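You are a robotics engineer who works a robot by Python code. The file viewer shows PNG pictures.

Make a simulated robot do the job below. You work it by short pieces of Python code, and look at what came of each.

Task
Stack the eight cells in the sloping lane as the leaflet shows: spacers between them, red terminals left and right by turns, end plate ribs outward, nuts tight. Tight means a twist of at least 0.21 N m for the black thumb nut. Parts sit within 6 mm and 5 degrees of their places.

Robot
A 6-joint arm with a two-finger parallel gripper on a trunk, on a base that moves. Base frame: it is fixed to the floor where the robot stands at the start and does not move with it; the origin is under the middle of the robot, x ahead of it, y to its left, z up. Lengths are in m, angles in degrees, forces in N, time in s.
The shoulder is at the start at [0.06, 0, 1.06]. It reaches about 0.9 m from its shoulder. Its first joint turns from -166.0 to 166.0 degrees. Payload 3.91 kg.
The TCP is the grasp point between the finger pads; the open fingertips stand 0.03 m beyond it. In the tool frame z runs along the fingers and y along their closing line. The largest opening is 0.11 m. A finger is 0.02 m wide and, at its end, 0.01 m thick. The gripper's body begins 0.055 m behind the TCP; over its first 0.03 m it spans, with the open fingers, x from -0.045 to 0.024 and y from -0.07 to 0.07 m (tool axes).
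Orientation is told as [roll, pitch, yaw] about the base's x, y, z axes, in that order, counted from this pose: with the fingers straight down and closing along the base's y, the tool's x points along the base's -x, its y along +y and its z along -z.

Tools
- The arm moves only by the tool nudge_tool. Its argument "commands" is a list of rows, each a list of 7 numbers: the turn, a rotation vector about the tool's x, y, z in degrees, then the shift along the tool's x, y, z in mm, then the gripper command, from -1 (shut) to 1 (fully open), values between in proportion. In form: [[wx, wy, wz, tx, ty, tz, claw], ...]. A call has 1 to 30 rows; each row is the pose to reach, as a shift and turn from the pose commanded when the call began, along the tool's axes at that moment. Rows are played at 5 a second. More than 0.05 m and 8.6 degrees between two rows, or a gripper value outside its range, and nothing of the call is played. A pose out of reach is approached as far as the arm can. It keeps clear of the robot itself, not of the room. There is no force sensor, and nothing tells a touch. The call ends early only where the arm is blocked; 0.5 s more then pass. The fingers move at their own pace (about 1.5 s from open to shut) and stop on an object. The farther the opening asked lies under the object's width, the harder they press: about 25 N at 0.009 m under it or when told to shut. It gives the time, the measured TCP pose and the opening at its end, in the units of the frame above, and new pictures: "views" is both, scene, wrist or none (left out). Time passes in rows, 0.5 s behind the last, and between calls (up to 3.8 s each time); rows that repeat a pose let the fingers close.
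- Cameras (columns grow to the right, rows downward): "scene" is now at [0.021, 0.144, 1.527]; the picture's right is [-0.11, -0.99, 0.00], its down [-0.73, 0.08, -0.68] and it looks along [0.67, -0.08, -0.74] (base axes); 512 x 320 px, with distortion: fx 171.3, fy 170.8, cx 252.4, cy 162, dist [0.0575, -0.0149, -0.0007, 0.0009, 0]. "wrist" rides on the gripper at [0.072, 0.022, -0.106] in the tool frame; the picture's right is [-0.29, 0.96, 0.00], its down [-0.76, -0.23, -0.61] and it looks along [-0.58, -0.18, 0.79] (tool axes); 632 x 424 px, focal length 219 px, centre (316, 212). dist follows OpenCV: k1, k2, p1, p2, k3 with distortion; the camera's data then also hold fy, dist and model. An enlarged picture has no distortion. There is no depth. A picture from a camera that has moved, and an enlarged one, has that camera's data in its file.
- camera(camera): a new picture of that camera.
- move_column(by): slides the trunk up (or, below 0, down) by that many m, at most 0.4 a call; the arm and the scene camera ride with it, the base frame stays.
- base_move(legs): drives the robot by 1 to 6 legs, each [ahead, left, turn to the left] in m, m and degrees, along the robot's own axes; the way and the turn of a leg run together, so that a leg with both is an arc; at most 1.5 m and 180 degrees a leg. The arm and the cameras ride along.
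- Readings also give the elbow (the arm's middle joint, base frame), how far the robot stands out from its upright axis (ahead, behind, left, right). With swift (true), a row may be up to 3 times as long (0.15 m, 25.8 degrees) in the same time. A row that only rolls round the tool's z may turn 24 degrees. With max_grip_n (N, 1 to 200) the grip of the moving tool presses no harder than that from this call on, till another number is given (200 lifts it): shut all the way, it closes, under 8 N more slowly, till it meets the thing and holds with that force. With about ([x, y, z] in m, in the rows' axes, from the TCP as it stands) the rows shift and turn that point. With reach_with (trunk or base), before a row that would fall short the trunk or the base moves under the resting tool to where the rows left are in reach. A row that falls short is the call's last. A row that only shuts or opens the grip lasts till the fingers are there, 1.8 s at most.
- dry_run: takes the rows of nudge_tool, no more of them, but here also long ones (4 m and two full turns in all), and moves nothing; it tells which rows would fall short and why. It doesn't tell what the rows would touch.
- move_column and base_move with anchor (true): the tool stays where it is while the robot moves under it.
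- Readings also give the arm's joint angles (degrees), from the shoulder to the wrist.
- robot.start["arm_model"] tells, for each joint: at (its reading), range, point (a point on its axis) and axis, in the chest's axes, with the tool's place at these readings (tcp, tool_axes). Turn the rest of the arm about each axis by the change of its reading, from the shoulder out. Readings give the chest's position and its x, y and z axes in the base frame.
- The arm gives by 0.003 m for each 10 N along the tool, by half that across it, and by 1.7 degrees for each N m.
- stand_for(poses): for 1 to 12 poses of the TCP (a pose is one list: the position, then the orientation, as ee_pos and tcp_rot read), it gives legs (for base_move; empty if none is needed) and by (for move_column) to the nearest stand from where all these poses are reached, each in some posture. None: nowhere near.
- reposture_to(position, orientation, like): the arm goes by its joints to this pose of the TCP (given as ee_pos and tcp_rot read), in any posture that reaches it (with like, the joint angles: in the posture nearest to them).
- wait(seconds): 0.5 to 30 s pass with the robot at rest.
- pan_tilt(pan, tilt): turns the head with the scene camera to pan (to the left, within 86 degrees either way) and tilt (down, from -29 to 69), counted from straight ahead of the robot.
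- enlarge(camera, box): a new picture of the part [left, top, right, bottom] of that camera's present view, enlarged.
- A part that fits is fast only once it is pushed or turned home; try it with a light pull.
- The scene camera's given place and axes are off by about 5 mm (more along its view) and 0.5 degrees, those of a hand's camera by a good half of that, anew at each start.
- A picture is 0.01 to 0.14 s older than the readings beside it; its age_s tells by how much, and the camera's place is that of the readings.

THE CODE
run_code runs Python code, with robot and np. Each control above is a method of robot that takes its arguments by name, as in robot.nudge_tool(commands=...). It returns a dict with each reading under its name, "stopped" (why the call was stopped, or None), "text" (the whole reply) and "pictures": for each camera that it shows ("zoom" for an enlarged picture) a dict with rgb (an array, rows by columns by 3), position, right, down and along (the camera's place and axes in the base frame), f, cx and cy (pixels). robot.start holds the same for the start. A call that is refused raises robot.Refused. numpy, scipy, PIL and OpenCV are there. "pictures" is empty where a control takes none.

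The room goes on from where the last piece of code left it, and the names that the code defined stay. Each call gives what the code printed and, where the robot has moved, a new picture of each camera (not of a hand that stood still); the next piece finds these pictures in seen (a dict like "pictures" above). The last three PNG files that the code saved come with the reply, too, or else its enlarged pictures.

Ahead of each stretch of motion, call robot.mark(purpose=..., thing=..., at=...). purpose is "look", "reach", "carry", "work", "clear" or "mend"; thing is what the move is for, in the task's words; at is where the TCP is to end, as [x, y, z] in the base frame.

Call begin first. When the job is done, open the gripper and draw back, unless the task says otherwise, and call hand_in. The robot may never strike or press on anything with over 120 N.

Request:
begin()

```text
The code runs in /workdir/runs/start0.
time_s: 0.0
ee_pos: [0.243, -0.217, 1.2881]
tcp_rot: [0.0, 0.0, -0.1]
width: 0.1099
joint angles: [49.8, -2.6, 0.0, 75.2, 0.0, 107.4, -49.8]
elbow: [0.0305, 0.0354, 1.4246]
trunk travel left (down, up): [-0.5, 0.09]
robot x, y, heading: [0.0012, 0.0008, -0.1]
stands out: [0.297, 0.296, 0.296, 0.296]
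chest position: [-0.0008, 0.0001, 1.0593]
chest axes: [[1.0, 0.0, 0.0001], [0.0, 1.0, -0.0002], [-0.0001, 0.0002, 1.0]]
head pan, tilt: [-6.4, 47.5]
at 0 s; pictures: scene, wrist
```

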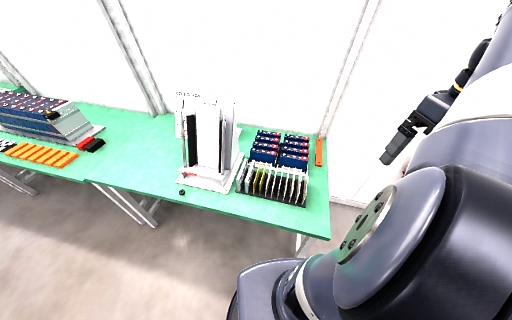

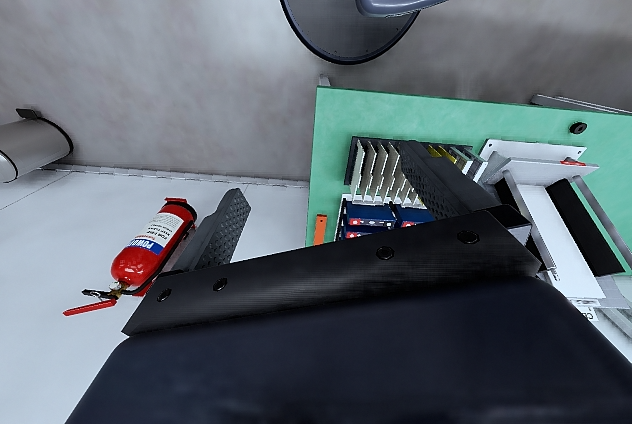

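```python
print(robot.start.keys())
for k,v in robot.start.items():
    if k!='pictures': print(k, v)
for k,p in robot.start['pictures'].items():
    print(k,{a:b for a,b in p.items() if a!='rgb'})
r=robot.enlarge(camera='scene', box=[160,80,340,215])
r=robot.enlarge(camera='scene', box=[165,85,250,145])
r=robot.enlarge(camera='scene', box=[230,125,320,212])
print(r['text'])
```

```text
dict_keys(['stopped', 'text', 'time_s', 'ee_pos', 'tcp_rot', 'width', 'joint angles', 'elbow', 'trunk travel left (down, up)', 'robot x, y, heading', 'stands out', 'chest position', 'chest axes', 'head pan, tilt', 'pictures', 'arm_model'])
stopped None
text time_s: 0.0
ee_pos: [0.243, -0.217, 1.2881]
tcp_rot: [0.0, 0.0, -0.1]
width: 0.1099
joint angles: [49.8, -2.6, 0.0, 75.2, 0.0, 107.4, -49.8]
elbow: [0.0305, 0.0354, 1.4246]
trunk travel left (down, up): [-0.5, 0.09]
robot x, y, heading: [0.0012, 0.0008, -0.1]
stands out: [0.297, 0.296, 0.296, 0.296]
chest position: [-0.0008, 0.0001, 1.0593]
chest axes: [[1.0, 0.0, 0.0001], [0.0, 1.0, -0.0002], [-0.0001, 0.0002, 1.0]]
head pan, tilt: [-6.4, 47.5]
time_s 0.0
ee_pos [0.243, -0.217, 1.2881]
tcp_rot [0.0, 0.0, -0.1]
width 0.1099
joint angles [49.8, -2.6, 0.0, 75.2, 0.0, 107.4, -49.8]
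elbow [0.0305, 0.0354, 1.4246]
trunk travel left (down, up) [-0.5, 0.09]
robot x, y, heading [0.0012, 0.0008, -0.1]
stands out [0.297, 0.296, 0.296, 0.296]
chest position [-0.0008, 0.0001, 1.0593]
chest axes [[1.0, 0.0, 0.0001], [0.0, 1.0, -0.0002], [-0.0001, 0.0002, 1.0]]
head pan, tilt [-6.4, 47.5]
arm_model {'at': [49.81, -2.59, 0.0, 75.23, 0.0, 107.36, -49.81], 'range': [[-164.0, 164.0], [-84.0, 118.0], [0.0, 0.0], [2.0, 152.0], [-164.0, 164.0], [-115.0, 115.0], [-172.0, 172.0]], 'point': [[0.06, -0.0002, -0.1655], [0.0601, -0.0002, 0.0002], [0.0569, 0.0036, 0.1092], [0.0301, 0.0352, 0.3624], [0.1021, -0.05, 0.3659], [0.2428, -0.2166, 0.434], [0.2428, -0.2166, 0.364]], 'axis': [[-0.0001, 0.0002, -1.0], [0.7639, 0.6453, 0.0001], [0.0, 0.0, 0.0], [0.7639, 0.6453, 0.0001], [0.6159, -0.7292, 0.2983], [0.7639, 0.6453, 0.0], [-0.0001, 0.0001, -1.0]], 'slides': [False, False, False, False, False, False, False], 'tcp': [0.2428, -0.2166, 0.229], 'tool_axes': [[-1.0, 0.0, 0.0001], [0.0, 1.0, 0.0001], [-0.0001, 0.0001, -1.0]]}
scene {'position': array([0.021, 0.144, 1.527]), 'right': array([-1.111e-01, -9.938e-01,  2.000e-04]), 'down': array([-0.7331,  0.0818, -0.6751]), 'along': array([ 0.6709, -0.0751, -0.7377]), 'f': 171.3, 'cx': 252.4, 'cy': 162.0, 'fy': 170.8, 'dist': array([ 0.0575, -0.0149, -0.0007,  0.0009,  0.    ]), 'model': 'radial', 'age_s': 0.044}
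wrist {'position': array([ 0.17  , -0.194 ,  1.3951]), 'right': array([ 2.895e-01,  9.572e-01, -7.000e-04]), 'down': array([ 0.7594, -0.2292,  0.6089]), 'along': array([ 0.5826, -0.1768, -0.7933]), 'f': 218.7, 'cx': 316.0, 'cy': 212.0, 'age_s': 0.038}
3.68 times; it has an f, cx and cy of its own
at 0 s; pictures: 002_zoom.png, 003_zoom.png, 004_zoom.png
```

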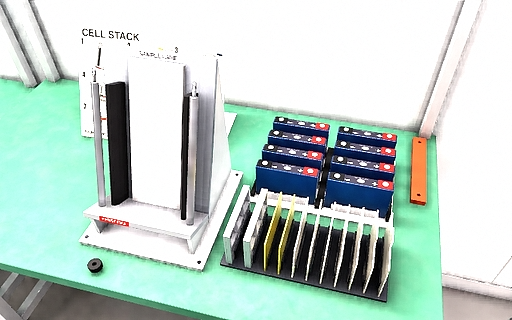

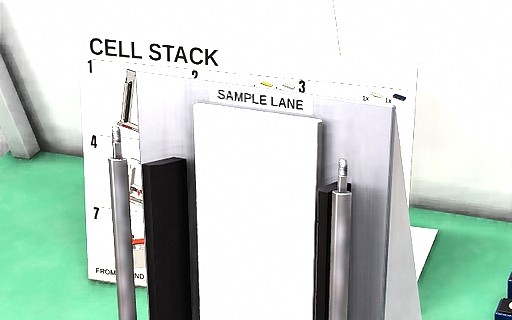

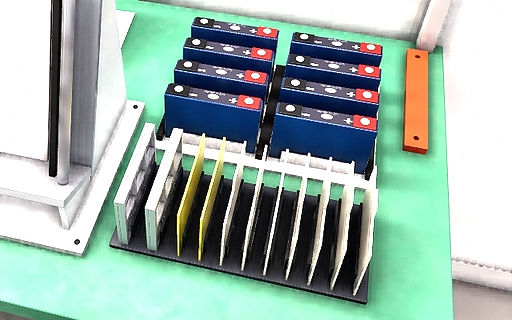

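```python
import cv2, json
from PIL import Image
from scipy.spatial.transform import Rotation as Rot
np.set_printoptions(precision=4, suppress=True, linewidth=150)
def ray(p,u,v):
    if p.get('dist') is not None:
        K=np.array([[p['f'],0,p['cx']],[0,p.get('fy',p['f']),p['cy']],[0,0,1]])
        x,y=cv2.undistortPoints(np.array([[[u,v]]],float),K,np.array(p['dist']))[0,0]
    else:
        x=(u-p['cx'])/p['f']; y=(v-p['cy'])/p.get('fy',p['f'])
    d=x*np.array(p['right'])+y*np.array(p['down'])+np.array(p['along'])
    return np.array(p['position']), d/np.linalg.norm(d)
def onz(p,u,v,z):
    o,d=ray(p,u,v); return o+d*(z-o[2])/d[2]
def onplane(p,u,v,p0,n):
    o,d=ray(p,u,v); return o+d*np.dot(np.array(p0)-o,n)/np.dot(d,n)
def tri(*obs):
    A=np.zeros((3,3));b=np.zeros(3);rs=[]
    for p,u,v in obs:
        o,d=ray(p,u,v);M=np.eye(3)-np.outer(d,d);A+=M;b+=M@o;rs.append((o,M))
    X=np.linalg.solve(A,b)
    return X,np.array([np.linalg.norm(M@(X-o)) for o,M in rs])
def proj(p,X):
    X=np.atleast_2d(X)-np.array(p['position'])
    c=np.stack([X@np.array(p['right']),X@np.array(p['down']),X@np.array(p['along'])],1)
    x=c[:,0]/c[:,2];y=c[:,1]/c[:,2]
    if p.get('dist') is not None:
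        k1,k2,p1,p2,k3=p['dist'];r2=x*x+y*y;s=1+k1*r2+k2*r2**2+k3*r2**3
        x,y=x*s+2*p1*x*y+p2*(r2+2*x*x), y*s+p1*(r2+2*y*y)+2*p2*x*y
    return np.stack([p['f']*x+p['cx'],p.get('fy',p['f'])*y+p['cy']],1)
def zoom(cam,box):
    r=robot.enlarge(camera=cam,box=box); return r['pictures']['zoom']
def save(p,name,scale=1):
    im=p['rgb'] if isinstance(p,dict) else p
    if scale!=1: im=cv2.resize(im,None,fx=scale,fy=scale,interpolation=cv2.INTER_CUBIC)
    Image.fromarray(im).save(name)
S0=robot.start['pictures']['scene'];W0=robot.start['pictures']['wrist']
zw1=zoom('wrist',[440,90,632,330])
zw2=zoom('wrist',[300,110,490,250])
zs1=zoom('scene',[0,70,130,180])
print({a:b for a,b in zw1.items() if a!='rgb'}, zw1['rgb'].shape)
print(tri((S0,181.5,192),(W0,578,128)))
print(tri((S0,330.5,239),(W0,318,87)))
```

```text
{'position': array([ 0.17  , -0.194 ,  1.3951]), 'right': array([ 0.2895,  0.9572, -0.0007]), 'down': array([ 0.7594, -0.2292,  0.6089]), 'along': array([ 0.5826, -0.1768, -0.7933]), 'f': 386.3, 'cx': 73.7, 'cy': 215.5, 'age_s': 0.038} (424, 632, 3)
(array([0.5583, 0.4579, 0.7575]), array([0.0062, 0.0062]))
(array([ 0.2501, -0.2169,  0.7486]), array([0.0059, 0.0059]))
at 0 s; pictures: 005_zoom.png, 006_zoom.png, 007_zoom.png
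```

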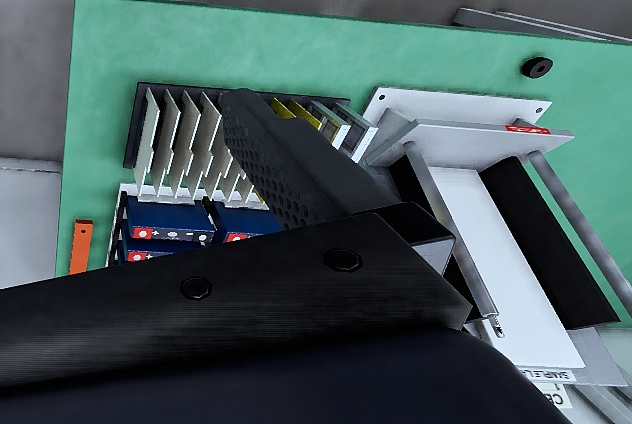

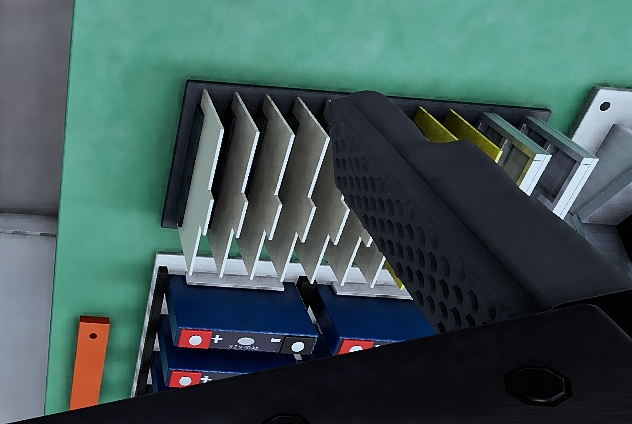

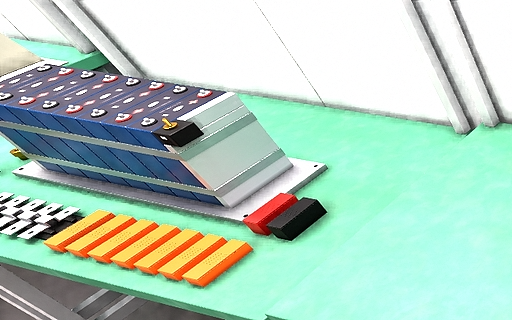

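```python
zA=zoom('scene',[160,80,340,215])
for n,(u,v) in dict(edgeR=(330.5,239),edgeL=(88,180),backR=(327,139),back2=(170,113)).items(): print(n,onz(S0,u,v,0.75))
for n,(u,v) in dict(nut=(95,266),laneFL=(79,241),laneFR=(202,271),laneBR=(243,172),rackFL=(220,264),rackFR=(386,302),bar0=(418,204),bar1=(420,138),leafL=(81,137),leafR=(236,114)).items(): print(n,onz(zA,u,v,0.755))
z2=zoom('scene',[168,145,248,200])
z3=zoom('scene',[245,125,325,175])
```

```text
edgeR [ 0.2439 -0.2179  0.75  ]
edgeL [0.694  0.9662 0.75  ]
backR [ 0.8852 -0.4718  0.75  ]
back2 [1.3421 0.6733 0.75  ]
nut [0.5492 0.4545 0.755 ]
laneFL [0.6225 0.5023 0.755 ]
laneFR [0.5102 0.2203 0.755 ]
laneBR [0.8074 0.1066 0.755 ]
rackFL [0.5238 0.1805 0.755 ]
rackFR [ 0.3939 -0.1556  0.755 ]
bar0 [ 0.645  -0.3196  0.755 ]
bar1 [ 0.8913 -0.4195  0.755 ]
leafL [1.0059 0.5671 0.755 ]
leafR [1.0667 0.1076 0.755 ]
at 0 s; pictures: 008_zoom.png, 009_zoom.png, 010_zoom.png
```

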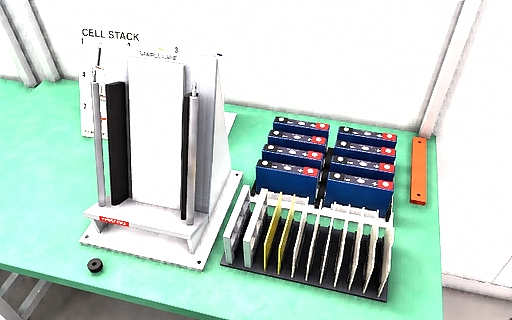

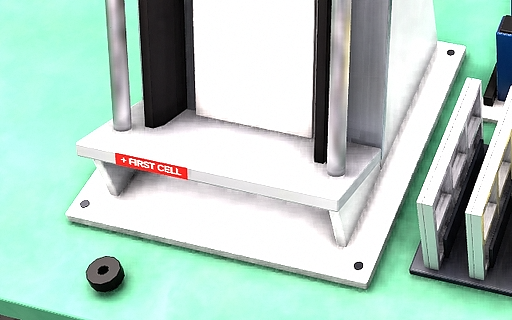

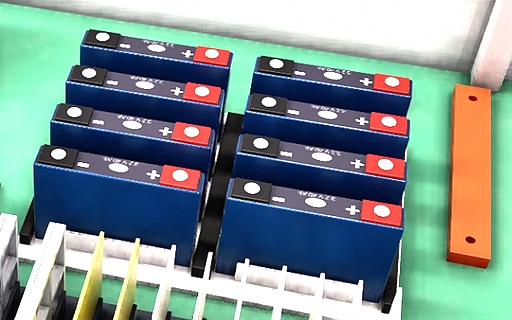

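```python
zB=zoom('scene',[165,85,250,145])
zw3=zoom('wrist',[520,230,632,330])
zw4=zoom('wrist',[470,130,610,224])
th=np.radians(-20.8)
RB=np.array([[np.cos(th),-np.sin(th),0],[np.sin(th),np.cos(th),0],[0,0,1]])
def b(X): return RB.T@np.array(X)
for n,o in dict(rodRtop=((zB,343,159),(zw1,501,337)),rodRbot=((z2,337,172),(zw1,409,146)),rodLbot=((z2,122,128),(zw1,533,152)),bedTL=((zB,193,103),(zw1,585,366)),bedBL=((z2,196,114),(zw1,476,170)),
   shelfFL=((z2,77,143),(zw1,575,134)),shelfFR=((z2,342,200),(zw1,416,123))).items():
    X,e=tri(*o);print(n,b(X),e)
```

```text
rodRtop [0.5984 0.4355 1.1019] [0.0054 0.0054]
rodRbot [0.4737 0.4346 0.8278] [0.0085 0.0085]
rodLbot [0.4737 0.6498 0.8236] [0.0067 0.0067]
bedTL [0.6573 0.6047 1.0981] [0.0055 0.0055]
bedBL [0.5214 0.6023 0.8055] [0.0073 0.0073]
shelfFL [0.4328 0.6658 0.8422] [0.0055 0.0055]
shelfFR [0.4333 0.4124 0.8405] [0.0053 0.0053]
at 0 s; pictures: 011_zoom.png, 012_zoom.png, 013_zoom.png
```

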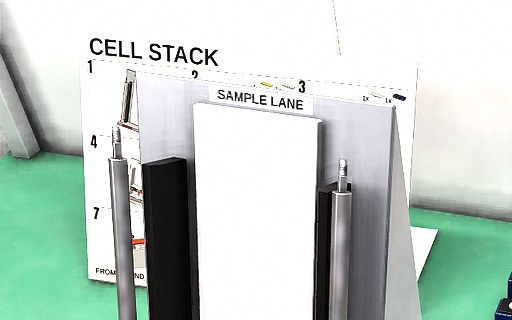

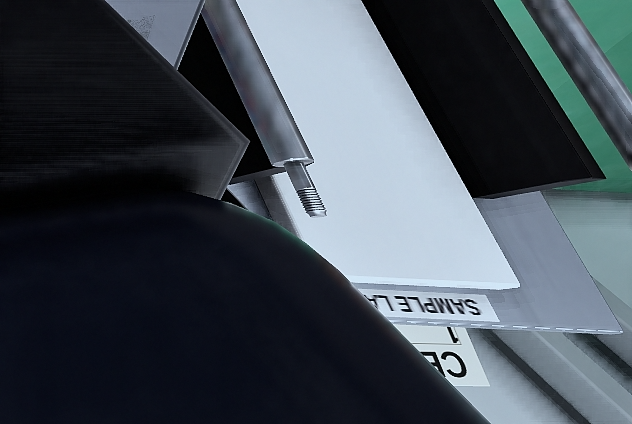

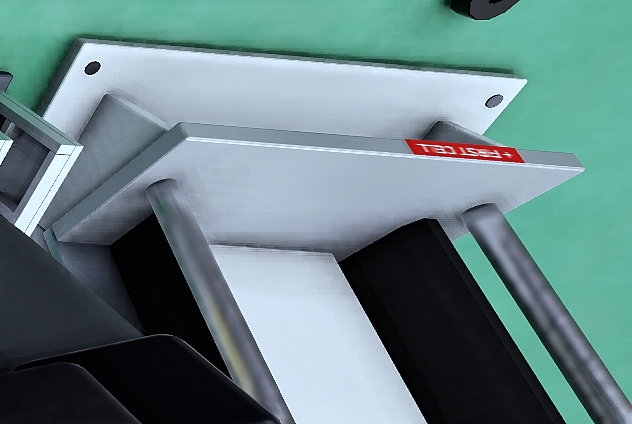

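```python
X,e=tri((zB,97,47),(zw3,455,365));print(b(X),e)
X,e=tri((zB,90,67),(zw3,452,335));print(b(X),e)
for n,(u,v) in dict(leafBL=(88,280),baseBR=(437,229),baseR2=(420,276)).items(): print(n,b(onz(zB,u,v,0.752)))
xb=RB[:,0]
for xx in (0.75,0.8,0.85):
  print(xx,[b(onplane(zB,u,v,xb*xx,xb)) for u,v in [(80,55),(417,68),(411,200),(88,280),(139,72),(395,105)]])
print(b(S0['position']))
for n,(u,v) in dict(nut=(95,266),laneFL=(79,241),laneFR=(202,271),laneBR=(243,172),rackFL=(220,264),rackFR=(386,302),bar0=(418,204),bar1=(420,138)).items(): print(n,b(onz(zA,u,v,0.755)))
```

```text
[0.908  0.8858 1.0024] [0.0089 0.0089]
[0.8987 0.8977 0.9805] [0.0097 0.0097]
leafBL [0.7466 0.8922 0.752 ]
baseBR [0.9665 0.4813 0.752 ]
baseR2 [0.8629 0.4733 0.752 ]
0.75 [array([0.75  , 0.7875, 1.0706]), array([0.75  , 0.4186, 1.1036]), array([0.75  , 0.4351, 0.9529]), array([0.75  , 0.8954, 0.7486]), array([0.75  , 0.7229, 1.0603]), array([0.75 , 0.444, 1.062])]
0.8 [array([0.8   , 0.8288, 1.0414]), array([0.8   , 0.4363, 1.0765]), array([0.8   , 0.4539, 0.9161]), array([0.8   , 0.9436, 0.6988]), array([0.8   , 0.7601, 1.0304]), array([0.8   , 0.4633, 1.0323])]
0.85 [array([0.85  , 0.8701, 1.0122]), array([0.85  , 0.454 , 1.0494]), array([0.85  , 0.4726, 0.8794]), array([0.85  , 0.9918, 0.649 ]), array([0.85  , 0.7973, 1.0006]), array([0.85  , 0.4826, 1.0025])]
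[-0.0315  0.1421  1.527 ]
nut [0.352  0.6199 0.755 ]
laneFL [0.4035 0.6906 0.755 ]
laneFR [0.3987 0.3872 0.755 ]
laneBR [0.7169 0.3864 0.755 ]
rackFL [0.4255 0.3548 0.755 ]
rackFR [ 0.4235 -0.0056  0.755 ]
bar0 [ 0.7164 -0.0698  0.755 ]
bar1 [ 0.9822 -0.0757  0.755 ]
at 0 s; pictures: none, as the robot has not moved
```

```python
X,e=tri((z3,381,211),(zw2,195,341));print('nearR red',b(X),e)
X,e=tri((z3,251,188),(zw2,298,346));print('nearR blk',b(X),e)
X,e=tri((z3,180,176),(zw2,356,349));print('nearL red',b(X),e)
X,e=tri((z3,385,164),(zw2,186,381));print('2R red',b(X),e)
for n,(u,v) in dict(R1r=(381,211),R1b=(251,188),R2r=(385,164),R2b=(264,144),R3r=(389,121),R3b=(271,103),R4r=(391,82),R4b=(277,65),L1r=(180,176),L1b=(59,154),L2r=(192,132),L2b=(74,112),L3r=(203,91),L3b=(89,73),L4r=(213,53),L4b=(102,37)).items():
    print(n,b(onz(z3,u,v,0.858)))
AM=robot.start['arm_model']
def fk_chest(q):
    T=np.eye(4);pts=[]
    for i in range(7):
        ax=np.array(AM['axis'][i]);pt=np.array(AM['point'][i])
        pts.append(T[:3,:3]@pt+T[:3,3])
        if np.linalg.norm(ax)<0.5: continue
        R=Rot.from_rotvec(ax/np.linalg.norm(ax)*np.radians(q[i]-AM['at'][i])).as_matrix()
        M=np.eye(4);M[:3,:3]=R;M[:3,3]=pt-R@pt;T=T@M
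    p=T[:3,:3]@np.array(AM['tcp'])+T[:3,3];R=T[:3,:3]@np.array(AM['tool_axes']).T
    return p,R,np.array(pts)
print(fk_chest([0,0,0,0,0,0,0]))
print(fk_chest([0,0,0,90,0,0,0]))
r=robot.stand_for(poses=[list(RB@np.array([0.88,0.08,0.84]))+[0,0,69.2],list(RB@np.array([0.88,0.08,0.97]))+[0,0,69.2]]);print(r['text'])
```

```text
nearR red [0.6643 0.032  0.8606] [0.0054 0.0054]
nearR blk [0.6639 0.1419 0.8607] [0.0051 0.0051]
nearL red [0.6628 0.2038 0.8614] [0.0053 0.0053]
2R red [0.7195 0.0317 0.8639] [0.005 0.005]
R1r [0.6596 0.0305 0.858 ]
R1b [0.6596 0.1405 0.858 ]
R2r [0.7189 0.03   0.858 ]
R2b [0.7183 0.1364 0.858 ]
R3r [0.7778 0.0293 0.858 ]
R3b [0.7761 0.1369 0.858 ]
R4r [0.8351 0.03   0.858 ]
R4b [0.8337 0.1379 0.858 ]
L1r [0.659  0.2024 0.858 ]
L1b [0.6598 0.3114 0.858 ]
L2r [0.718  0.2016 0.858 ]
L2b [0.718  0.3117 0.858 ]
L3r [0.7774 0.201  0.858 ]
L3b [0.7766 0.3111 0.858 ]
L4r [0.8367 0.2006 0.858 ]
L4b [0.8345 0.3113 0.858 ]
(array([ 0.06  , -0.0004,  0.9051]), array([[ 1.    ,  0.0001,  0.    ],
       [-0.0001,  1.    , -0.0002],
       [-0.    ,  0.0002,  1.    ]]), array([[ 0.06  , -0.0002, -0.1655],
       [ 0.06  , -0.0001,  0.0002],
       [ 0.06  , -0.0002,  0.1093],
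       [ 0.03  , -0.0003,  0.3641],
       [ 0.0599, -0.0003,  0.4716],
       [ 0.06  , -0.0004,  0.7001],
       [ 0.06  , -0.0004,  0.7701]]))
(array([ 0.571 , -0.0003,  0.3342]), array([[-0.    , -0.    ,  1.    ],
       [ 0.0001,  1.    ,  0.    ],
       [-1.    ,  0.0001, -0.    ]]), array([[ 0.06  , -0.0002, -0.1655],
       [ 0.06  , -0.0001,  0.0002],
       [ 0.06  , -0.0002,  0.1093],
       [ 0.03  , -0.0003,  0.3641],
       [ 0.1375, -0.0002,  0.3342],
       [ 0.366 , -0.0003,  0.3342],
       [ 0.436 , -0.0003,  0.3342]]))
legs: [[0.375, -0.6, 0.0]]
by: 0.0
at 0 s; pictures: scene, wrist
```

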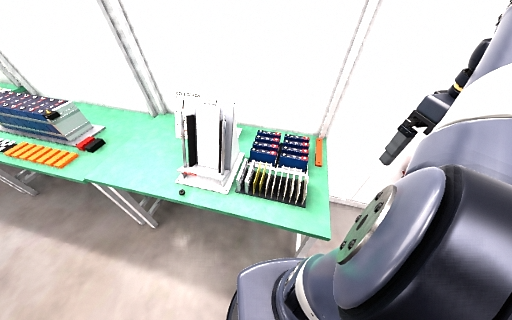

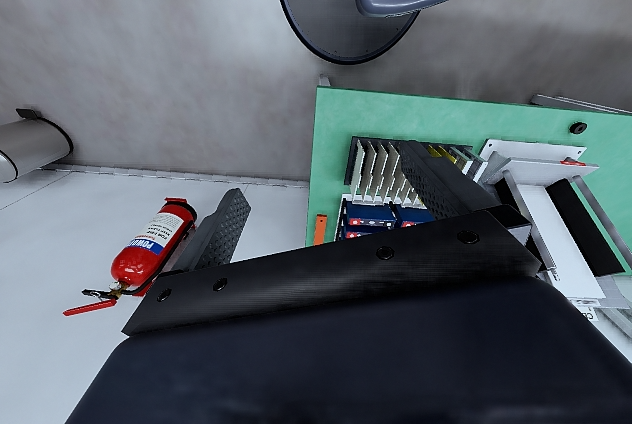

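```python
za=zoom('wrist',[260,0,480,130])
zb=zoom('scene',[200,200,380,320])
zc=zoom('scene',[60,150,220,260])
print(b(onz(W0,345,65,0.0)),b(onz(W0,345,65,0.2)),b(onz(W0,345,65,0.3)))
for z in (0.1,0.2,0.3,0.4):
    print(z,[np.linalg.norm(onz(W0,u,v,z)[:2]).round(3) for u,v in [(281,0),(300,42),(345,65),(390,53),(418,15)]])
print('leg R',b(onz(W0,324,74,0.0)),b(onz(S0,297,252,0.0)))
print('leg L',b(onz(S0,155,227,0.0)),b(onz(S0,140,224,0.0)))
```

```text
[0.3048 0.0375 0.    ] [0.2937 0.0148 0.2   ] [0.2882 0.0034 0.3   ]
0.1 [np.float64(0.295), np.float64(0.299), np.float64(0.3), np.float64(0.333), np.float64(0.334)]
0.2 [np.float64(0.287), np.float64(0.296), np.float64(0.294), np.float64(0.314), np.float64(0.305)]
0.3 [np.float64(0.28), np.float64(0.292), np.float64(0.288), np.float64(0.296), np.float64(0.277)]
0.4 [np.float64(0.273), np.float64(0.288), np.float64(0.283), np.float64(0.28), np.float64(0.252)]
leg R [ 0.3529 -0.0699  0.    ] [ 0.4562 -0.1034  0.    ]
leg L [0.3522 1.1282 0.    ] [0.3451 1.2724 0.    ]
at 0 s; pictures: 016_zoom.png, 017_zoom.png, 018_zoom.png
```

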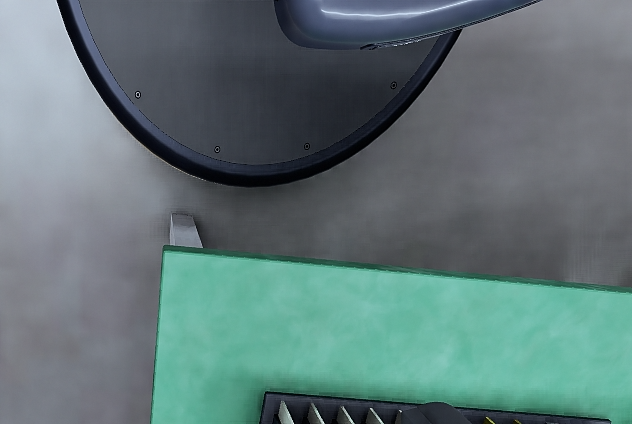

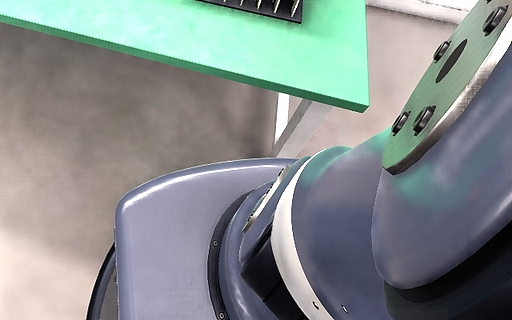

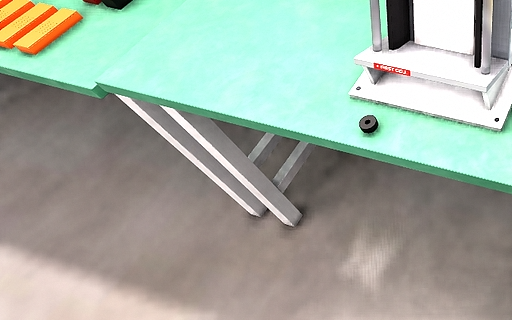

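```python
for z in (0.8,0.85,0.89):
    print(z,[onz(zb,u,v,z)[:2] for u,v in [(116,205),(160,175),(220,161),(290,157),(116,300)]])
for z in (0.6,0.7,0.8,0.85,0.89):
    print(z,[onz(za,u,v,z)[:2] for u,v in [(275,0),(290,42),(330,50),(380,46),(460,28),(540,0)]])
def pose(Xb,Rb):
    R=RB@Rb; R0=np.diag([-1.,1,-1])
    return list(np.round(RB@np.array(Xb),4))+list(np.round(Rot.from_matrix(R@R0.T).as_euler('xyz',degrees=True),2))
def frame(z,x):
    z=np.array(z,float);z/=np.linalg.norm(z);x=np.array(x,float);x-=z*(x@z);x/=np.linalg.norm(x);return np.stack([x,np.cross(z,x),z],1)
Dn=[0,0,-1]
for P in ([0.66,0.257,0.84],[0.72,0.257,0.84],[0.78,0.257,0.84],[0.84,0.257,0.84],[0.78,0.085,0.84]):
    print(P,robot.stand_for(poses=[pose(P,frame(Dn,[0,1,0]))])['text'])
```

```text
0.8 [array([0.147 , 0.1831]), array([0.175, 0.122]), array([0.1827, 0.0378]), array([ 0.1768, -0.0597]), array([0.0524, 0.1882])]
0.85 [array([0.1384, 0.1805]), array([0.1644, 0.1235]), array([0.1716, 0.0451]), array([ 0.1661, -0.0457]), array([0.0503, 0.1852])]
0.89 [array([0.1314, 0.1783]), array([0.1559, 0.1247]), array([0.1627, 0.0509]), array([ 0.1575, -0.0345]), array([0.0485, 0.1827])]
0.6 [array([ 0.112, -0.068]), array([ 0.1444, -0.0597]), array([ 0.1609, -0.0244]), array([0.1718, 0.0212]), array([0.1806, 0.0937]), array([0.1821, 0.1639])]
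0.7 [array([ 0.1193, -0.0839]), array([ 0.1476, -0.0766]), array([ 0.1621, -0.0457]), array([ 0.1716, -0.0059]), array([0.1793, 0.0575]), array([0.1806, 0.1189])]
0.8 [array([ 0.1266, -0.0997]), array([ 0.1508, -0.0935]), array([ 0.1632, -0.0671]), array([ 0.1713, -0.0329]), array([0.1779, 0.0213]), array([0.1791, 0.0739])]
0.85 [array([ 0.1302, -0.1076]), array([ 0.1524, -0.102 ]), array([ 0.1638, -0.0777]), array([ 0.1712, -0.0465]), array([0.1773, 0.0032]), array([0.1783, 0.0514])]
0.89 [array([ 0.1331, -0.114 ]), array([ 0.1537, -0.1087]), array([ 0.1642, -0.0863]), array([ 0.1711, -0.0573]), array([ 0.1767, -0.0112]), array([0.1777, 0.0334])]
[0.66, 0.257, 0.84] legs: [[0.15, 0.15, 0.0]]
by: 0.0
[0.72, 0.257, 0.84] legs: [[0.225, 0.15, 0.0]]
by: 0.0
[0.78, 0.257, 0.84] legs: [[0.225, 0.15, 0.0]]
by: 0.0
[0.84, 0.257, 0.84] legs: [[0.3, 0.15, 0.0], [0.0, 0.0, -15.0]]
by: 0.0
[0.78, 0.085, 0.84] legs: [[0.3, 0.15, 0.0], [0.0, 0.0, -15.0]]
by: 0.0
at 0 s; pictures: scene, wrist
```

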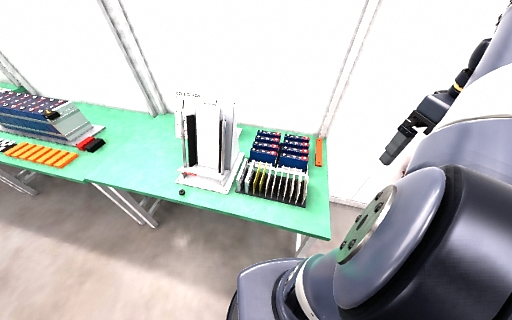

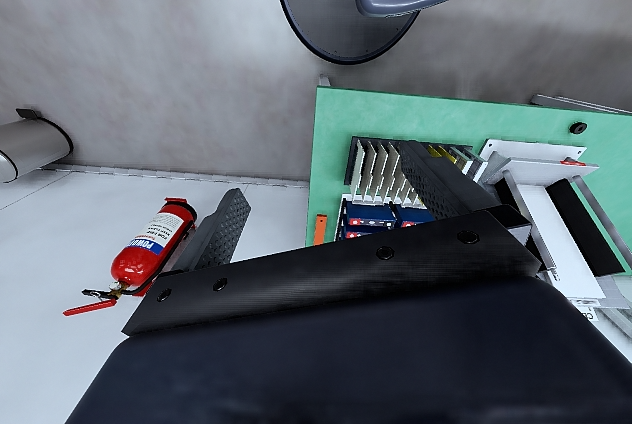

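```python
# clean kinematics in chest frame (q = 6 joints, degrees)
L1=np.hypot(0.03,0.364);A1=np.arctan2(0.03,0.364);L2=np.hypot(0.03,0.336);A2=np.arctan2(0.03,0.336);LT=0.205
def Rz(a): return Rot.from_euler('z',a,degrees=True).as_matrix()
def Ry(a): return Rot.from_euler('y',a,degrees=True).as_matrix()
def Rx(a): return Rot.from_euler('x',a,degrees=True).as_matrix()
def q7(q): return [q[0],q[1],0,q[2],q[3],q[4],q[5]]
def fk6(q):
    Ra=Rz(-q[0])@Ry(q[1]);e=np.array([0.06,0,0])+Ra@[-0.03,0,0.364]
    Rb_=Ra@Ry(q[2]);w=e+Rb_@[0.03,0,0.336]
    R=Rb_@Rz(q[3])@Ry(q[4])@Rz(q[5]);return w+R[:,2]*LT,R,e,w
for q in ([10,20,30,40,50,60],[-50,-10,100,-70,80,-120]):
    a=fk_chest(q7(q));c=fk6(q);print(a[0]-c[0],np.abs(a[1]-c[1]).max())
LIM=np.array([[-164,164],[-84,118],[2,152],[-164,164],[-115,115],[-172,172]])
def ik6(p,R,flip=False):
    w=p-R[:,2]*LT-[0.06,0,0];q1=-np.degrees(np.arctan2(w[1],w[0]));r=np.hypot(w[0],w[1]);D=np.hypot(r,w[2])
    c=(D*D-L1*L1-L2*L2)/(2*L1*L2)
    if abs(c)>1: return None
    bend=np.arccos(c);a=np.arctan2(r,w[2])-np.arctan2(L2*np.sin(bend),L1+L2*np.cos(bend))
    q2=np.degrees(a+A1);q3=np.degrees(bend-A1-A2)
    M=(Rz(-q1)@Ry(q2+q3)).T@R
    e=Rot.from_matrix(M).as_euler('ZYZ',degrees=True)
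    if flip: e=np.array([e[0]+180,-e[1],e[2]+180])
    e=(e+180)%360-180
    return np.array([q1,q2,q3,*e])
p,R,_,_=fk6([10,20,30,40,50,60]);print(ik6(p,R))
sl=np.radians(25);S=np.array([np.sin(sl),0,np.cos(sl)]);N=np.array([-np.cos(sl),0,np.sin(sl)]);Y=np.array([0,1.,0])
O=np.array([0.5214,0.541,0.8055])
def lane(s,n,y=0): return O+s*S+n*N+y*Y
def ikstand(st,P,R,flip=False):
    Rr=Rz(st[2]);return ik6(Rr.T@(np.array(P)-[st[0],st[1],st[3]]),Rr.T@R,flip)
for st in ([0.0,0.3,0,1.06],[0.1,0.24,0,1.06],[-0.05,0.35,0,1.06]):
  print(st)
  for n_,P,R in [('rackL',[0.51,0.33,0.85],frame(Dn,[-1,0,0])),('rackR',[0.51,0.02,0.97],frame(Dn,[-1,0,0])),('cellL1',[0.66,0.257,0.84],frame(Dn,Y)),('cellR1',[0.66,0.085,0.97],frame(Dn,-Y)),('cellR4',[0.838,0.085,0.95],frame(Dn,-Y)),
     ('lane0',lane(0.02,0.09),frame(-N,Y)),('lane0pre',lane(0.03,0.2),frame(-N,Y)),('laneTop',lane(0.25,0.09),frame(-N,Y)),('laneToppre',lane(0.25,0.2),frame(-N,Y)),('laneToppre-',lane(0.25,0.2),frame(-N,-Y))]:
    q=ikstand(st,P,R);print('  ',n_,None if q is None else q.round(0))
```

```text
[-0.     -0.0003  0.0001] 0.0001069513773806624
[ 0.     -0.0003  0.0002] 0.0001971081484804238
[10. 20. 30. 40. 50. 60.]
[0.0, 0.3, 0, 1.06]
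   rackL [-4. 48. 90.  0. 42.  4.]
   rackR [ 32.  45.  69.   0.  66. -32.]
   cellL1 [ 4. 66. 52.  0. 61. 86.]
   cellR1 [  20.   63.   36.    0.   82. -110.]
   cellR4 None
   lane0 [ -50.   57.  114. -126.   59.  -99.]
   lane0pre [ -66.   45.  125. -109.   61. -100.]
   laneTop [ -39.   28.  102. -103.   36. -146.]
   laneToppre [ -50.   13.  112.  -89.   44. -154.]
   laneToppre- [-50.  13. 112. -89.  44.  26.]
[0.1, 0.24, 0, 1.06]
   rackL [-14.  40. 108.   0.  31.  14.]
   rackR [ 32.  30.  95.   0.  55. -32.]
   cellL1 [-2. 54. 79.  0. 47. 92.]
   cellR1 [  17.   44.   71.    0.   65. -107.]
   cellR4 [  13.   85.   -5.    0.  100. -103.]
   lane0 [ -71.   57.  113. -104.   62. -101.]
   lane0pre [ -89.   46.  119.  -84.   66. -107.]
   laneTop [ -56.   25.  106.  -91.   49. -146.]
   laneToppre [ -72.   14.  111.  -78.   62. -152.]
   laneToppre- [-72.  14. 111. -78.  62.  28.]
[-0.05, 0.35, 0, 1.06]
   rackL [ 2. 53. 79.  0. 48. -2.]
   rackR [ 33.  55.  50.   0.  75. -33.]
   cellL1 [ 8. 76. 32.  0. 72. 82.]
   cellR1 None
   cellR4 None
   lane0 [ -37.   57.  113. -139.   57.  -97.]
   lane0pre [ -51.   44.  128. -126.   60.  -97.]
   laneTop [ -29.   30.   99. -111.   28. -143.]
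   laneToppre [ -37.   14.  111.  -97.   34. -154.]
   laneToppre- [-37.  14. 111. -97.  34.  26.]
at 0 s; pictures: none, as the robot has not moved
```

```python
R0=np.diag([-1.,1,-1])
def Rof(r): return Rot.from_euler('xyz',r['tcp_rot'],degrees=True).as_matrix()@R0
cur=dict(p=np.array([0.242,-0.2166,1.2883]),R=R0.copy())
def rows_rel(p0,R0_,poses,g=1):
    return [list(np.degrees(Rot.from_matrix(R0_.T@R).as_rotvec()))+list(1000*R0_.T@(p-p0))+[g] for p,R in poses]
def emu(st,poses):
    Rr=Rz(st[2]);pp=[(Rr.T@(np.array(P)-[st[0],st[1],st[3]])+[0,0,1.0593],Rr.T@R) for P,R in poses]
    return robot.dry_run(commands=rows_rel(cur['p'],cur['R'],pp))
for st in ([0.0,0.3,0,1.06],[0.11,0.2,0,1.06],[0.11,0.2,0,1.14]):
    r=emu(st,[([0.51,0.2,1.05],frame(Dn,[-1,0,0])),(lane(0.2,0.2,-0.05),frame(-N-[0,0,0.5],Y-[1,0,0])),(lane(0.25,0.2),frame(-N,Y)),(lane(0.25,0.09),frame(-N,Y)),(lane(0.15,0.2),frame(-N,Y)),(lane(0.03,0.2),frame(-N,Y)),(lane(0.02,0.09),frame(-N,Y))])
    print(st,r['text'],[k for k in r])
```

```text
[0.0, 0.3, 0, 1.06] would fall short: row 3, 4, 5, 6, 7 (row 3: joint 6 at its end (1 is at the shoulder); short by 0.034 m and 21.0 degrees; another posture of the arm reaches the last pose; with reach_with the robot looks for a place from which the rows are in reach) ['stopped', 'text', 'would fall short', 'pictures']
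[0.11, 0.2, 0, 1.06] would fall short: row 3, 4, 5, 6, 7 (row 3: joint 6 at its end (1 is at the shoulder); short by 0.046 m and 28.0 degrees; another posture of the arm reaches the last pose; with reach_with the robot looks for a place from which the rows are in reach) ['stopped', 'text', 'would fall short', 'pictures']
[0.11, 0.2, 0, 1.14] would fall short: row 3, 4, 5, 6, 7 (row 3: joint 6 at its end (1 is at the shoulder); short by 0.069 m and 42.0 degrees; another posture of the arm reaches the last pose; with reach_with the robot looks for a place from which the rows are in reach) ['stopped', 'text', 'would fall short', 'pictures']
at 0 s; pictures: scene, wrist
```

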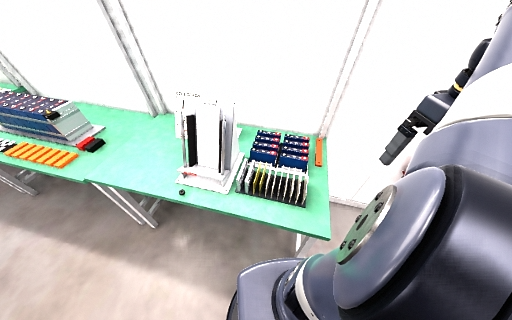

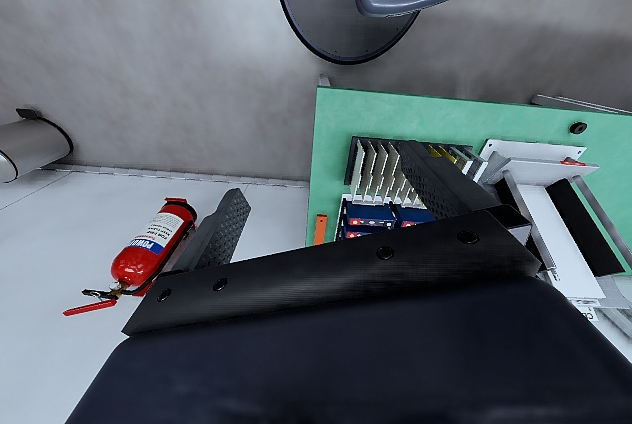

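```python
q_start=np.array([49.8,-2.6,75.2,0,107.4,-49.8])
def emuq(qs,n=5):
    pp=[];qa=q_start
    for qb in qs:
        for t in np.linspace(0,1,n+1)[1:]:
            p,R,_,_=fk6(qa+(qb-qa)*t);pp.append((p+[0,0,1.0593],R))
        qa=qb
    return robot.dry_run(commands=rows_rel(cur['p'],cur['R'],pp))
for st in ([0.0,0.3,0,1.06],[0.11,0.2,0,1.06],[0.11,0.2,0,1.14],[0.11,0.2,0,0.96]):
    qs=[ikstand(st,*a) for a in [([0.51,0.2,1.05],frame(Dn,[-1,0,0])),(lane(0.25,0.2),frame(-N,-Y)),(lane(0.25,0.09),frame(-N,-Y)),(lane(0.03,0.2),frame(-N,-Y)),(lane(0.02,0.09),frame(-N,-Y))]]
    print(st,emuq(qs)['text']);print(np.array(qs).round(0));print([fk6(q)[2].round(2) for q in qs])
```

```text
[0.0, 0.3, 0, 1.06] every row is in reach
[[  13.   29.   79.    0.   71.  -13.]
 [ -50.   13.  112.  -89.   44.   26.]
 [ -39.   28.  102. -103.   36.   34.]
 [ -66.   45.  125. -109.   61.   80.]
 [ -50.   57.  114. -126.   59.   81.]]
[array([ 0.21, -0.03,  0.33]), array([0.1 , 0.04, 0.36]), array([0.17, 0.09, 0.33]), array([0.16, 0.21, 0.28]), array([0.25, 0.22, 0.22])]
[0.11, 0.2, 0, 1.06] every row is in reach
[[ -0.  12. 103.   0.  65.   0.]
 [-75.  19. 105. -76.  65.  27.]
 [-61.  29. 101. -87.  53.  32.]
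 [-91.  47. 111. -80.  67.  67.]
 [-75.  58. 107. -97.  62.  73.]]
[array([0.11, 0.  , 0.36]), array([0.08, 0.09, 0.35]), array([0.13, 0.13, 0.33]), array([0.06, 0.25, 0.27]), array([0.14, 0.28, 0.22])]
[0.11, 0.2, 0, 1.14] every row is in reach
[[  -0.   21.  109.    0.   51.    0.]
 [ -75.   29.  109.  -83.   62.   43.]
 [ -61.   39.  103.  -96.   53.   48.]
 [ -91.   62.  107.  -84.   66.   78.]
 [ -75.   71.  101. -101.   63.   81.]]
[array([0.16, 0.  , 0.35]), array([0.1 , 0.15, 0.33]), array([0.16, 0.18, 0.3 ]), array([0.06, 0.31, 0.2 ]), array([0.15, 0.32, 0.15])]
[0.11, 0.2, 0, 0.96] every row is in reach
[[ -0.   6.  91.   0.  83.   0.]
 [-75.  11.  95. -69.  70.   9.]
 [-61.  19.  93. -74.  55.  11.]
 [-91.  31. 112. -74.  71.  50.]
 [-75.  41. 110. -90.  61.  57.]]
[array([0.07, 0.  , 0.37]), array([0.07, 0.04, 0.36]), array([0.1 , 0.08, 0.35]), array([0.06, 0.16, 0.33]), array([0.12, 0.21, 0.3 ])]
at 0 s; pictures: scene, wrist
```

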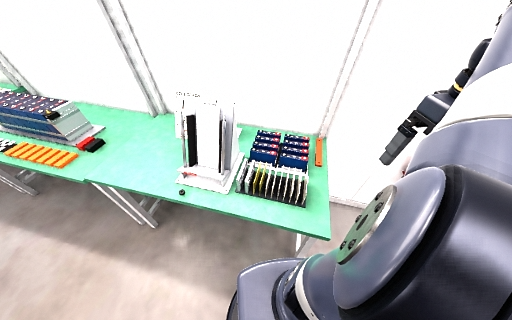

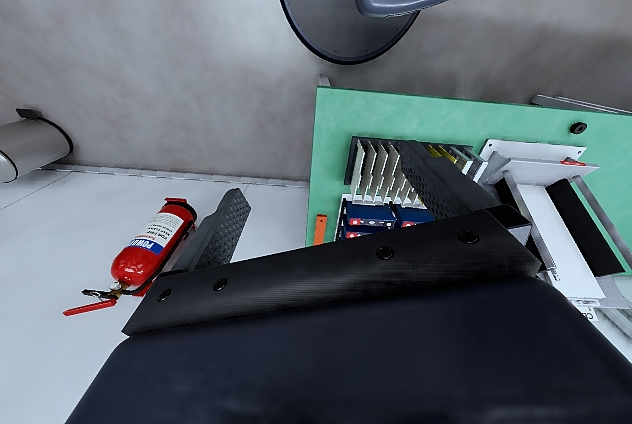

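```python
def leg_to(r,xb,yb,hb):
    x,y,h=r['robot x, y, heading'];T=RB@np.array([xb,yb,0]);d=Rz(-h)@(T-[x,y,0]);t=np.radians(hb+np.degrees(th)-h)
    V=np.eye(2) if abs(t)<1e-6 else np.array([[np.sin(t)/t,-(1-np.cos(t))/t],[(1-np.cos(t))/t,np.sin(t)/t]])
    a=np.linalg.solve(V,d[:2]);return [float(a[0]),float(a[1]),float(np.degrees(t))]
lg=leg_to(robot.start,0.05,0.30,0);print(lg)
robot.mark(purpose='reach',thing='stand at the lane and the rack',at=list(RB@np.array([0.293,0.083,1.288])))
r=robot.base_move(legs=[lg]);print(r['text']);last=r
S1=r['pictures']['scene']
print(b([*r['robot x, y, heading'][:2],0]))
```

```text
[0.10260678540269642, 0.28668779531183236, -20.7]
time_s: 2.1
ee_pos: [0.3011, -0.0245, 1.2882]
tcp_rot: [0.0, -0.1, -20.7]
width: 0.1099
joint angles: [49.8, -2.6, 0.0, 75.2, 0.0, 107.3, -49.8]
elbow: [0.1926, 0.285, 1.4217]
trunk travel left (down, up): [-0.5, 0.09]
robot x, y, heading: [0.1488, 0.2643, -20.4]
stands out: [0.297, 0.296, 0.296, 0.296]
chest position: [0.1503, 0.2635, 1.0598]
chest axes: [[0.9353, -0.3539, 0.0002], [0.3539, 0.9353, 0.0002], [-0.0003, -0.0001, 1.0]]
head pan, tilt: [-6.4, 47.5]
[0.0452 0.2999 0.    ]
at 2 s; pictures: scene, wrist
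```

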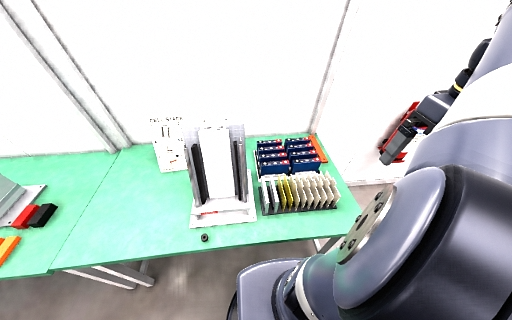

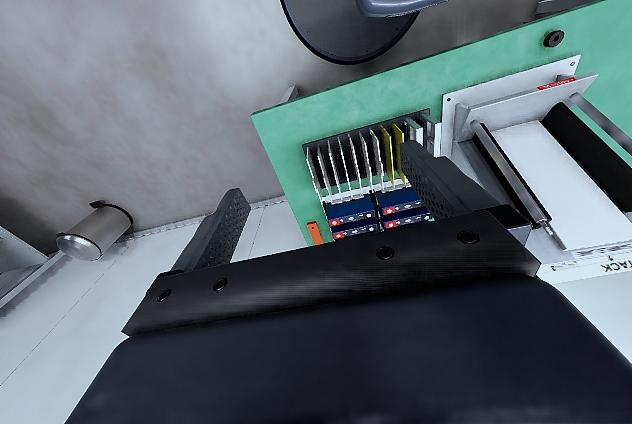

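```python
W1=seen['wrist'];S1=seen['scene']
s1a=zoom('scene',[140,112,240,175])
s1b=zoom('scene',[250,160,345,220])
s1c=zoom('scene',[165,175,275,245])
```

```text
at 2 s; pictures: 036_zoom.png, 037_zoom.png, 038_zoom.png
```

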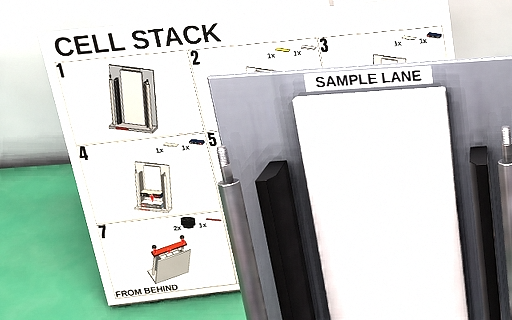

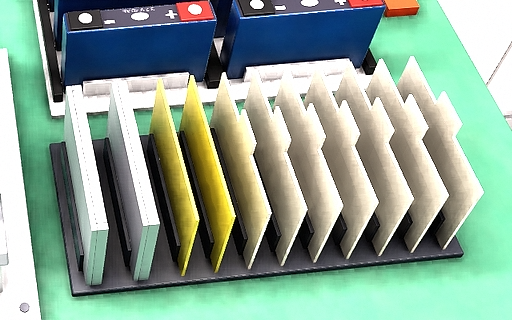

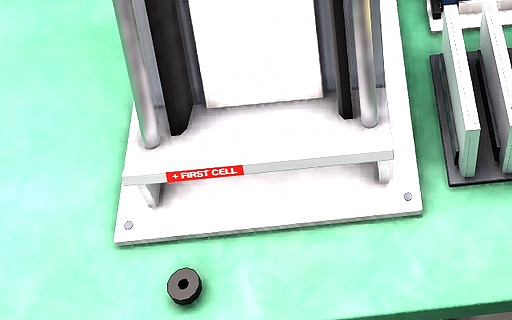

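```python
w1a=zoom('wrist',[295,100,450,215])
w1b=zoom('wrist',[430,20,632,160])
s1d=zoom('scene',[172,115,262,172])
```

```text
at 2 s; pictures: 039_zoom.png, 040_zoom.png, 041_zoom.png
```

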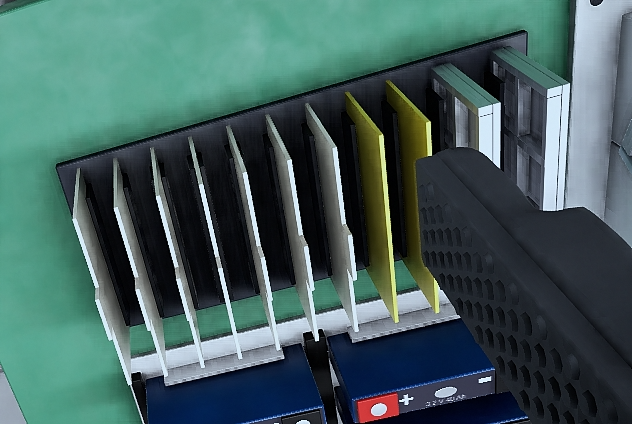

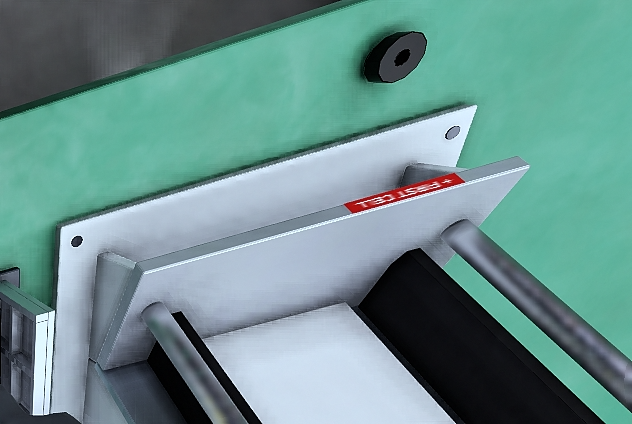

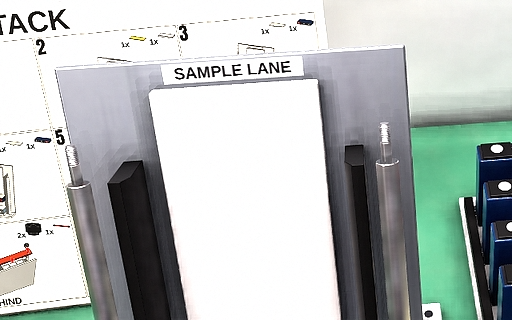

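```python
def meas(r):
    return RB.T@np.array(r['ee_pos']), RB.T@Rof(r)
def chest(r):
    return RB.T@np.array(r['chest position']), RB.T@np.array(r['chest axes']).T
def qof(r):
    j=r['joint angles'];return np.array([j[0],j[1],j[3],j[4],j[5],j[6]])
def pb(p):
    q=dict(p)
    for k in ('position','right','down','along'): q[k]=RB.T@np.array(p[k])
    return q
p_,R_=meas(last);w=pb(W1)
CAMP=R_.T@(w['position']-p_);CAMR=R_.T@np.stack([w['right'],w['down'],w['along']],1);print(CAMP,CAMR.T)
p_,R_=meas(robot.start);w=pb(W0)
print(R_.T@(w['position']-p_),(R_.T@np.stack([w['right'],w['down'],w['along']],1)).T)
CAMP=np.array([0.072,0.022,-0.106]);CAMR=R0.T@np.stack([W0['right'],W0['down'],W0['along']],1)
def camat(p,R):
    M=R@CAMR;return dict(position=p+R@CAMP,right=M[:,0],down=M[:,1],along=M[:,2],f=218.7,cx=316,cy=212)
cp,cR=chest(last);print(cp,cR)
def ikb(P,R,flip=False): return ik6(cR.T@(np.array(P)-cp),cR.T@R,flip)
def fkb(q):
    p,R,e,w=fk6(q);return cp+cR@p,cR@R
for n,o in dict(backTL=((zB,139,72),(s1d,56,68)),backTR=((zB,395,105),(s1d,406,47)),C=((zB,97,47),(s1a,65,46)),n7=((zB,96,213),(s1a,103,231)),n3=((zB,302,86),(s1a,324,45))).items():
    X,e=tri(*o);print(n,b(X),e)
```

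```text
[ 0.0731  0.0213 -0.1071] [[-0.2912  0.9567  0.0017]
 [-0.7603 -0.2303 -0.6074]
 [-0.5807 -0.1783  0.7944]]
[ 0.073   0.0229 -0.107 ] [[-0.2878  0.9577  0.0007]
 [-0.7598 -0.2279 -0.6089]
 [-0.5829 -0.1758  0.7933]]
[0.0469 0.2997 1.0598] [[ 1.     -0.0013 -0.0002]
 [ 0.0013  1.     -0.0002]
 [ 0.0002  0.0002  1.    ]]
backTL [0.6756 0.6674 1.1051] [0.0004 0.0004]
backTR [0.6663 0.4118 1.1113] [0.0005 0.0005]
C [0.9028 0.8845 0.9965] [0.0012 0.0012]
n7 [0.8018 0.8884 0.8208] [0.0007 0.0007]
n3 [0.9026 0.6186 0.9796] [0.0001 0.0001]
at 2 s; pictures: none, as the robot has not moved
```

```python
leaf=np.array([[0.745,0.895,0.755],[0.745,0.475,0.755],[0.92,0.895,1.01],[0.92,0.475,1.01]])
qn=qof(last);best=[]
qnext=ikb([0.51,0.33,0.95],frame(Dn,[-1,0,0]))
rng=np.random.default_rng(0)
for i in range(60000):
    q=np.array([rng.uniform(-50,-15),rng.uniform(10,65),rng.uniform(22,70),rng.uniform(-60,60),rng.uniform(60,112),rng.uniform(-165,165)])
    p,R=fkb(q);c=camat(p,R)
    if p[2]<1.19 or c['position'][0]<0.62: continue
    cpos=c['position'];t=(0.675-cpos[0])/(0.745-cpos[0])
    if t>0 and cpos[2]+t*(0.755-cpos[2])<1.115: continue
    uv=proj(c,leaf)
    if (uv[:,0]<10).any() or (uv[:,0]>620).any() or (uv[:,1]<5).any() or (uv[:,1]>175).any() or ((uv[:,1]>135)&(uv[:,0]>380)).any(): continue
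    best.append((np.abs(q-qn).max()+np.abs(q-qnext).max(),q,p,cpos,uv))
best.sort(key=lambda a:a[0]);print(len(best))
for a in best[:6]: print(round(a[0]),a[1].round(0),a[2],a[3],a[4].round(0).tolist())
```

```text
3
271 [ -32.   29.   50.  -20.   74. -158.] [0.6325 0.5511 1.2579] [0.6363 0.5482 1.3878] [[197.0, 170.0], [342.0, 157.0], [99.0, 47.0], [349.0, 19.0]]
284 [ -26.   37.   38.   -7.   76. -165.] [0.6831 0.5491 1.2519] [0.6955 0.5278 1.3796] [[228.0, 172.0], [370.0, 161.0], [138.0, 68.0], [380.0, 24.0]]
375 [-16.  27.  32.  11.  87. 165.] [0.628  0.4905 1.3817] [0.6383 0.4682 1.5093] [[257.0, 132.0], [368.0, 170.0], [232.0, 28.0], [404.0, 74.0]]
at 2 s; pictures: none, as the robot has not moved
```

```python
mask=np.zeros((424,632),np.uint8)
cv2.fillPoly(mask,[np.array([(60,424),(122,330),(160,272),(198,225),(232,186),(252,205),(232,262),(432,218),(398,160),(402,138),(452,156),(500,203),(533,228),(542,275),(632,360),(632,424)])],1)
mask=cv2.dilate(mask,np.ones((9,9),np.uint8))
gp=np.array([[0.745+0.175*a,y,0.755+0.255*a] for a in (0,0.33,0.66,1) for y in (0.475,0.55,0.62,0.69,0.76)])
best=[]
for i in range(150000):
    q=np.array([rng.uniform(-45,-15),rng.uniform(20,65),rng.uniform(20,60),rng.uniform(-45,45),rng.uniform(65,112),rng.uniform(-150,100)])
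    p,R=fkb(q)
    if p[2]<1.19: continue
    c=camat(p,R);cpos=c['position'];t=(0.675-cpos[0])/(0.745-cpos[0])
    if cpos[0]<0.6 or (t>0 and cpos[2]+t*(0.755-cpos[2])<1.11): continue
    uv=proj(c,gp)
    if (uv[:,0]<10).any() or (uv[:,0]>620).any() or (uv[:,1]<5).any() or (uv[:,1]>400).any() or mask[uv[:,1].astype(int),uv[:,0].astype(int)].any(): continue
    best.append((np.abs(q-qn).max()+np.abs(q-qnext).max(),q,p,cpos,proj(c,leaf)))
best.sort(key=lambda a:a[0]);print(len(best))
for a in best[:8]: print(round(a[0]),a[1].round(0),a[2],a[3],a[4].round(0).tolist())
```

```text
353
141 [-16.  42.  31.   5.  91. -71.] [0.6843 0.4834 1.2248] [0.6366 0.3966 1.309 ] [[365.0, 183.0], [327.0, 30.0], [302.0, 251.0], [199.0, 115.0]]
141 [-16.  44.  22.   2.  95. -60.] [0.7003 0.4729 1.253 ] [0.6331 0.3972 1.3346] [[403.0, 172.0], [346.0, 28.0], [345.0, 247.0], [242.0, 128.0]]
148 [-18.  44.  27.  -1.  93. -76.] [0.6957 0.484  1.2286] [0.6506 0.4038 1.3205] [[367.0, 203.0], [350.0, 54.0], [295.0, 263.0], [218.0, 111.0]]
148 [-23.  47.  22.  -8.  94. -66.] [0.6957 0.5189 1.228 ] [0.6378 0.4502 1.322 ] [[387.0, 205.0], [357.0, 50.0], [313.0, 269.0], [226.0, 111.0]]
149 [-20.  40.  36.  -9.  84. -74.] [0.6934 0.4849 1.2275] [0.6367 0.4133 1.32  ] [[384.0, 219.0], [377.0, 70.0], [304.0, 271.0], [244.0, 116.0]]
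152 [-16.  45.  33.  25.  65.  38.] [0.7475 0.5716 1.2268] [0.6435 0.5646 1.3045] [[234.0, -44.0], [108.0, 143.0], [374.0, 42.0], [250.0, 234.0]]
154 [-27.  48.  26. -17.  86. -73.] [0.7131 0.5408 1.2119] [0.654  0.478  1.3092] [[390.0, 231.0], [400.0, 65.0], [298.0, 277.0], [251.0, 87.0]]
160 [-16.  33.  45.  -9.  78. -89.] [0.6801 0.4347 1.2395] [0.6322 0.3629 1.3367] [[360.0, 239.0], [378.0, 111.0], [279.0, 276.0], [253.0, 130.0]]
at 2 s; pictures: none, as the robot has not moved
```

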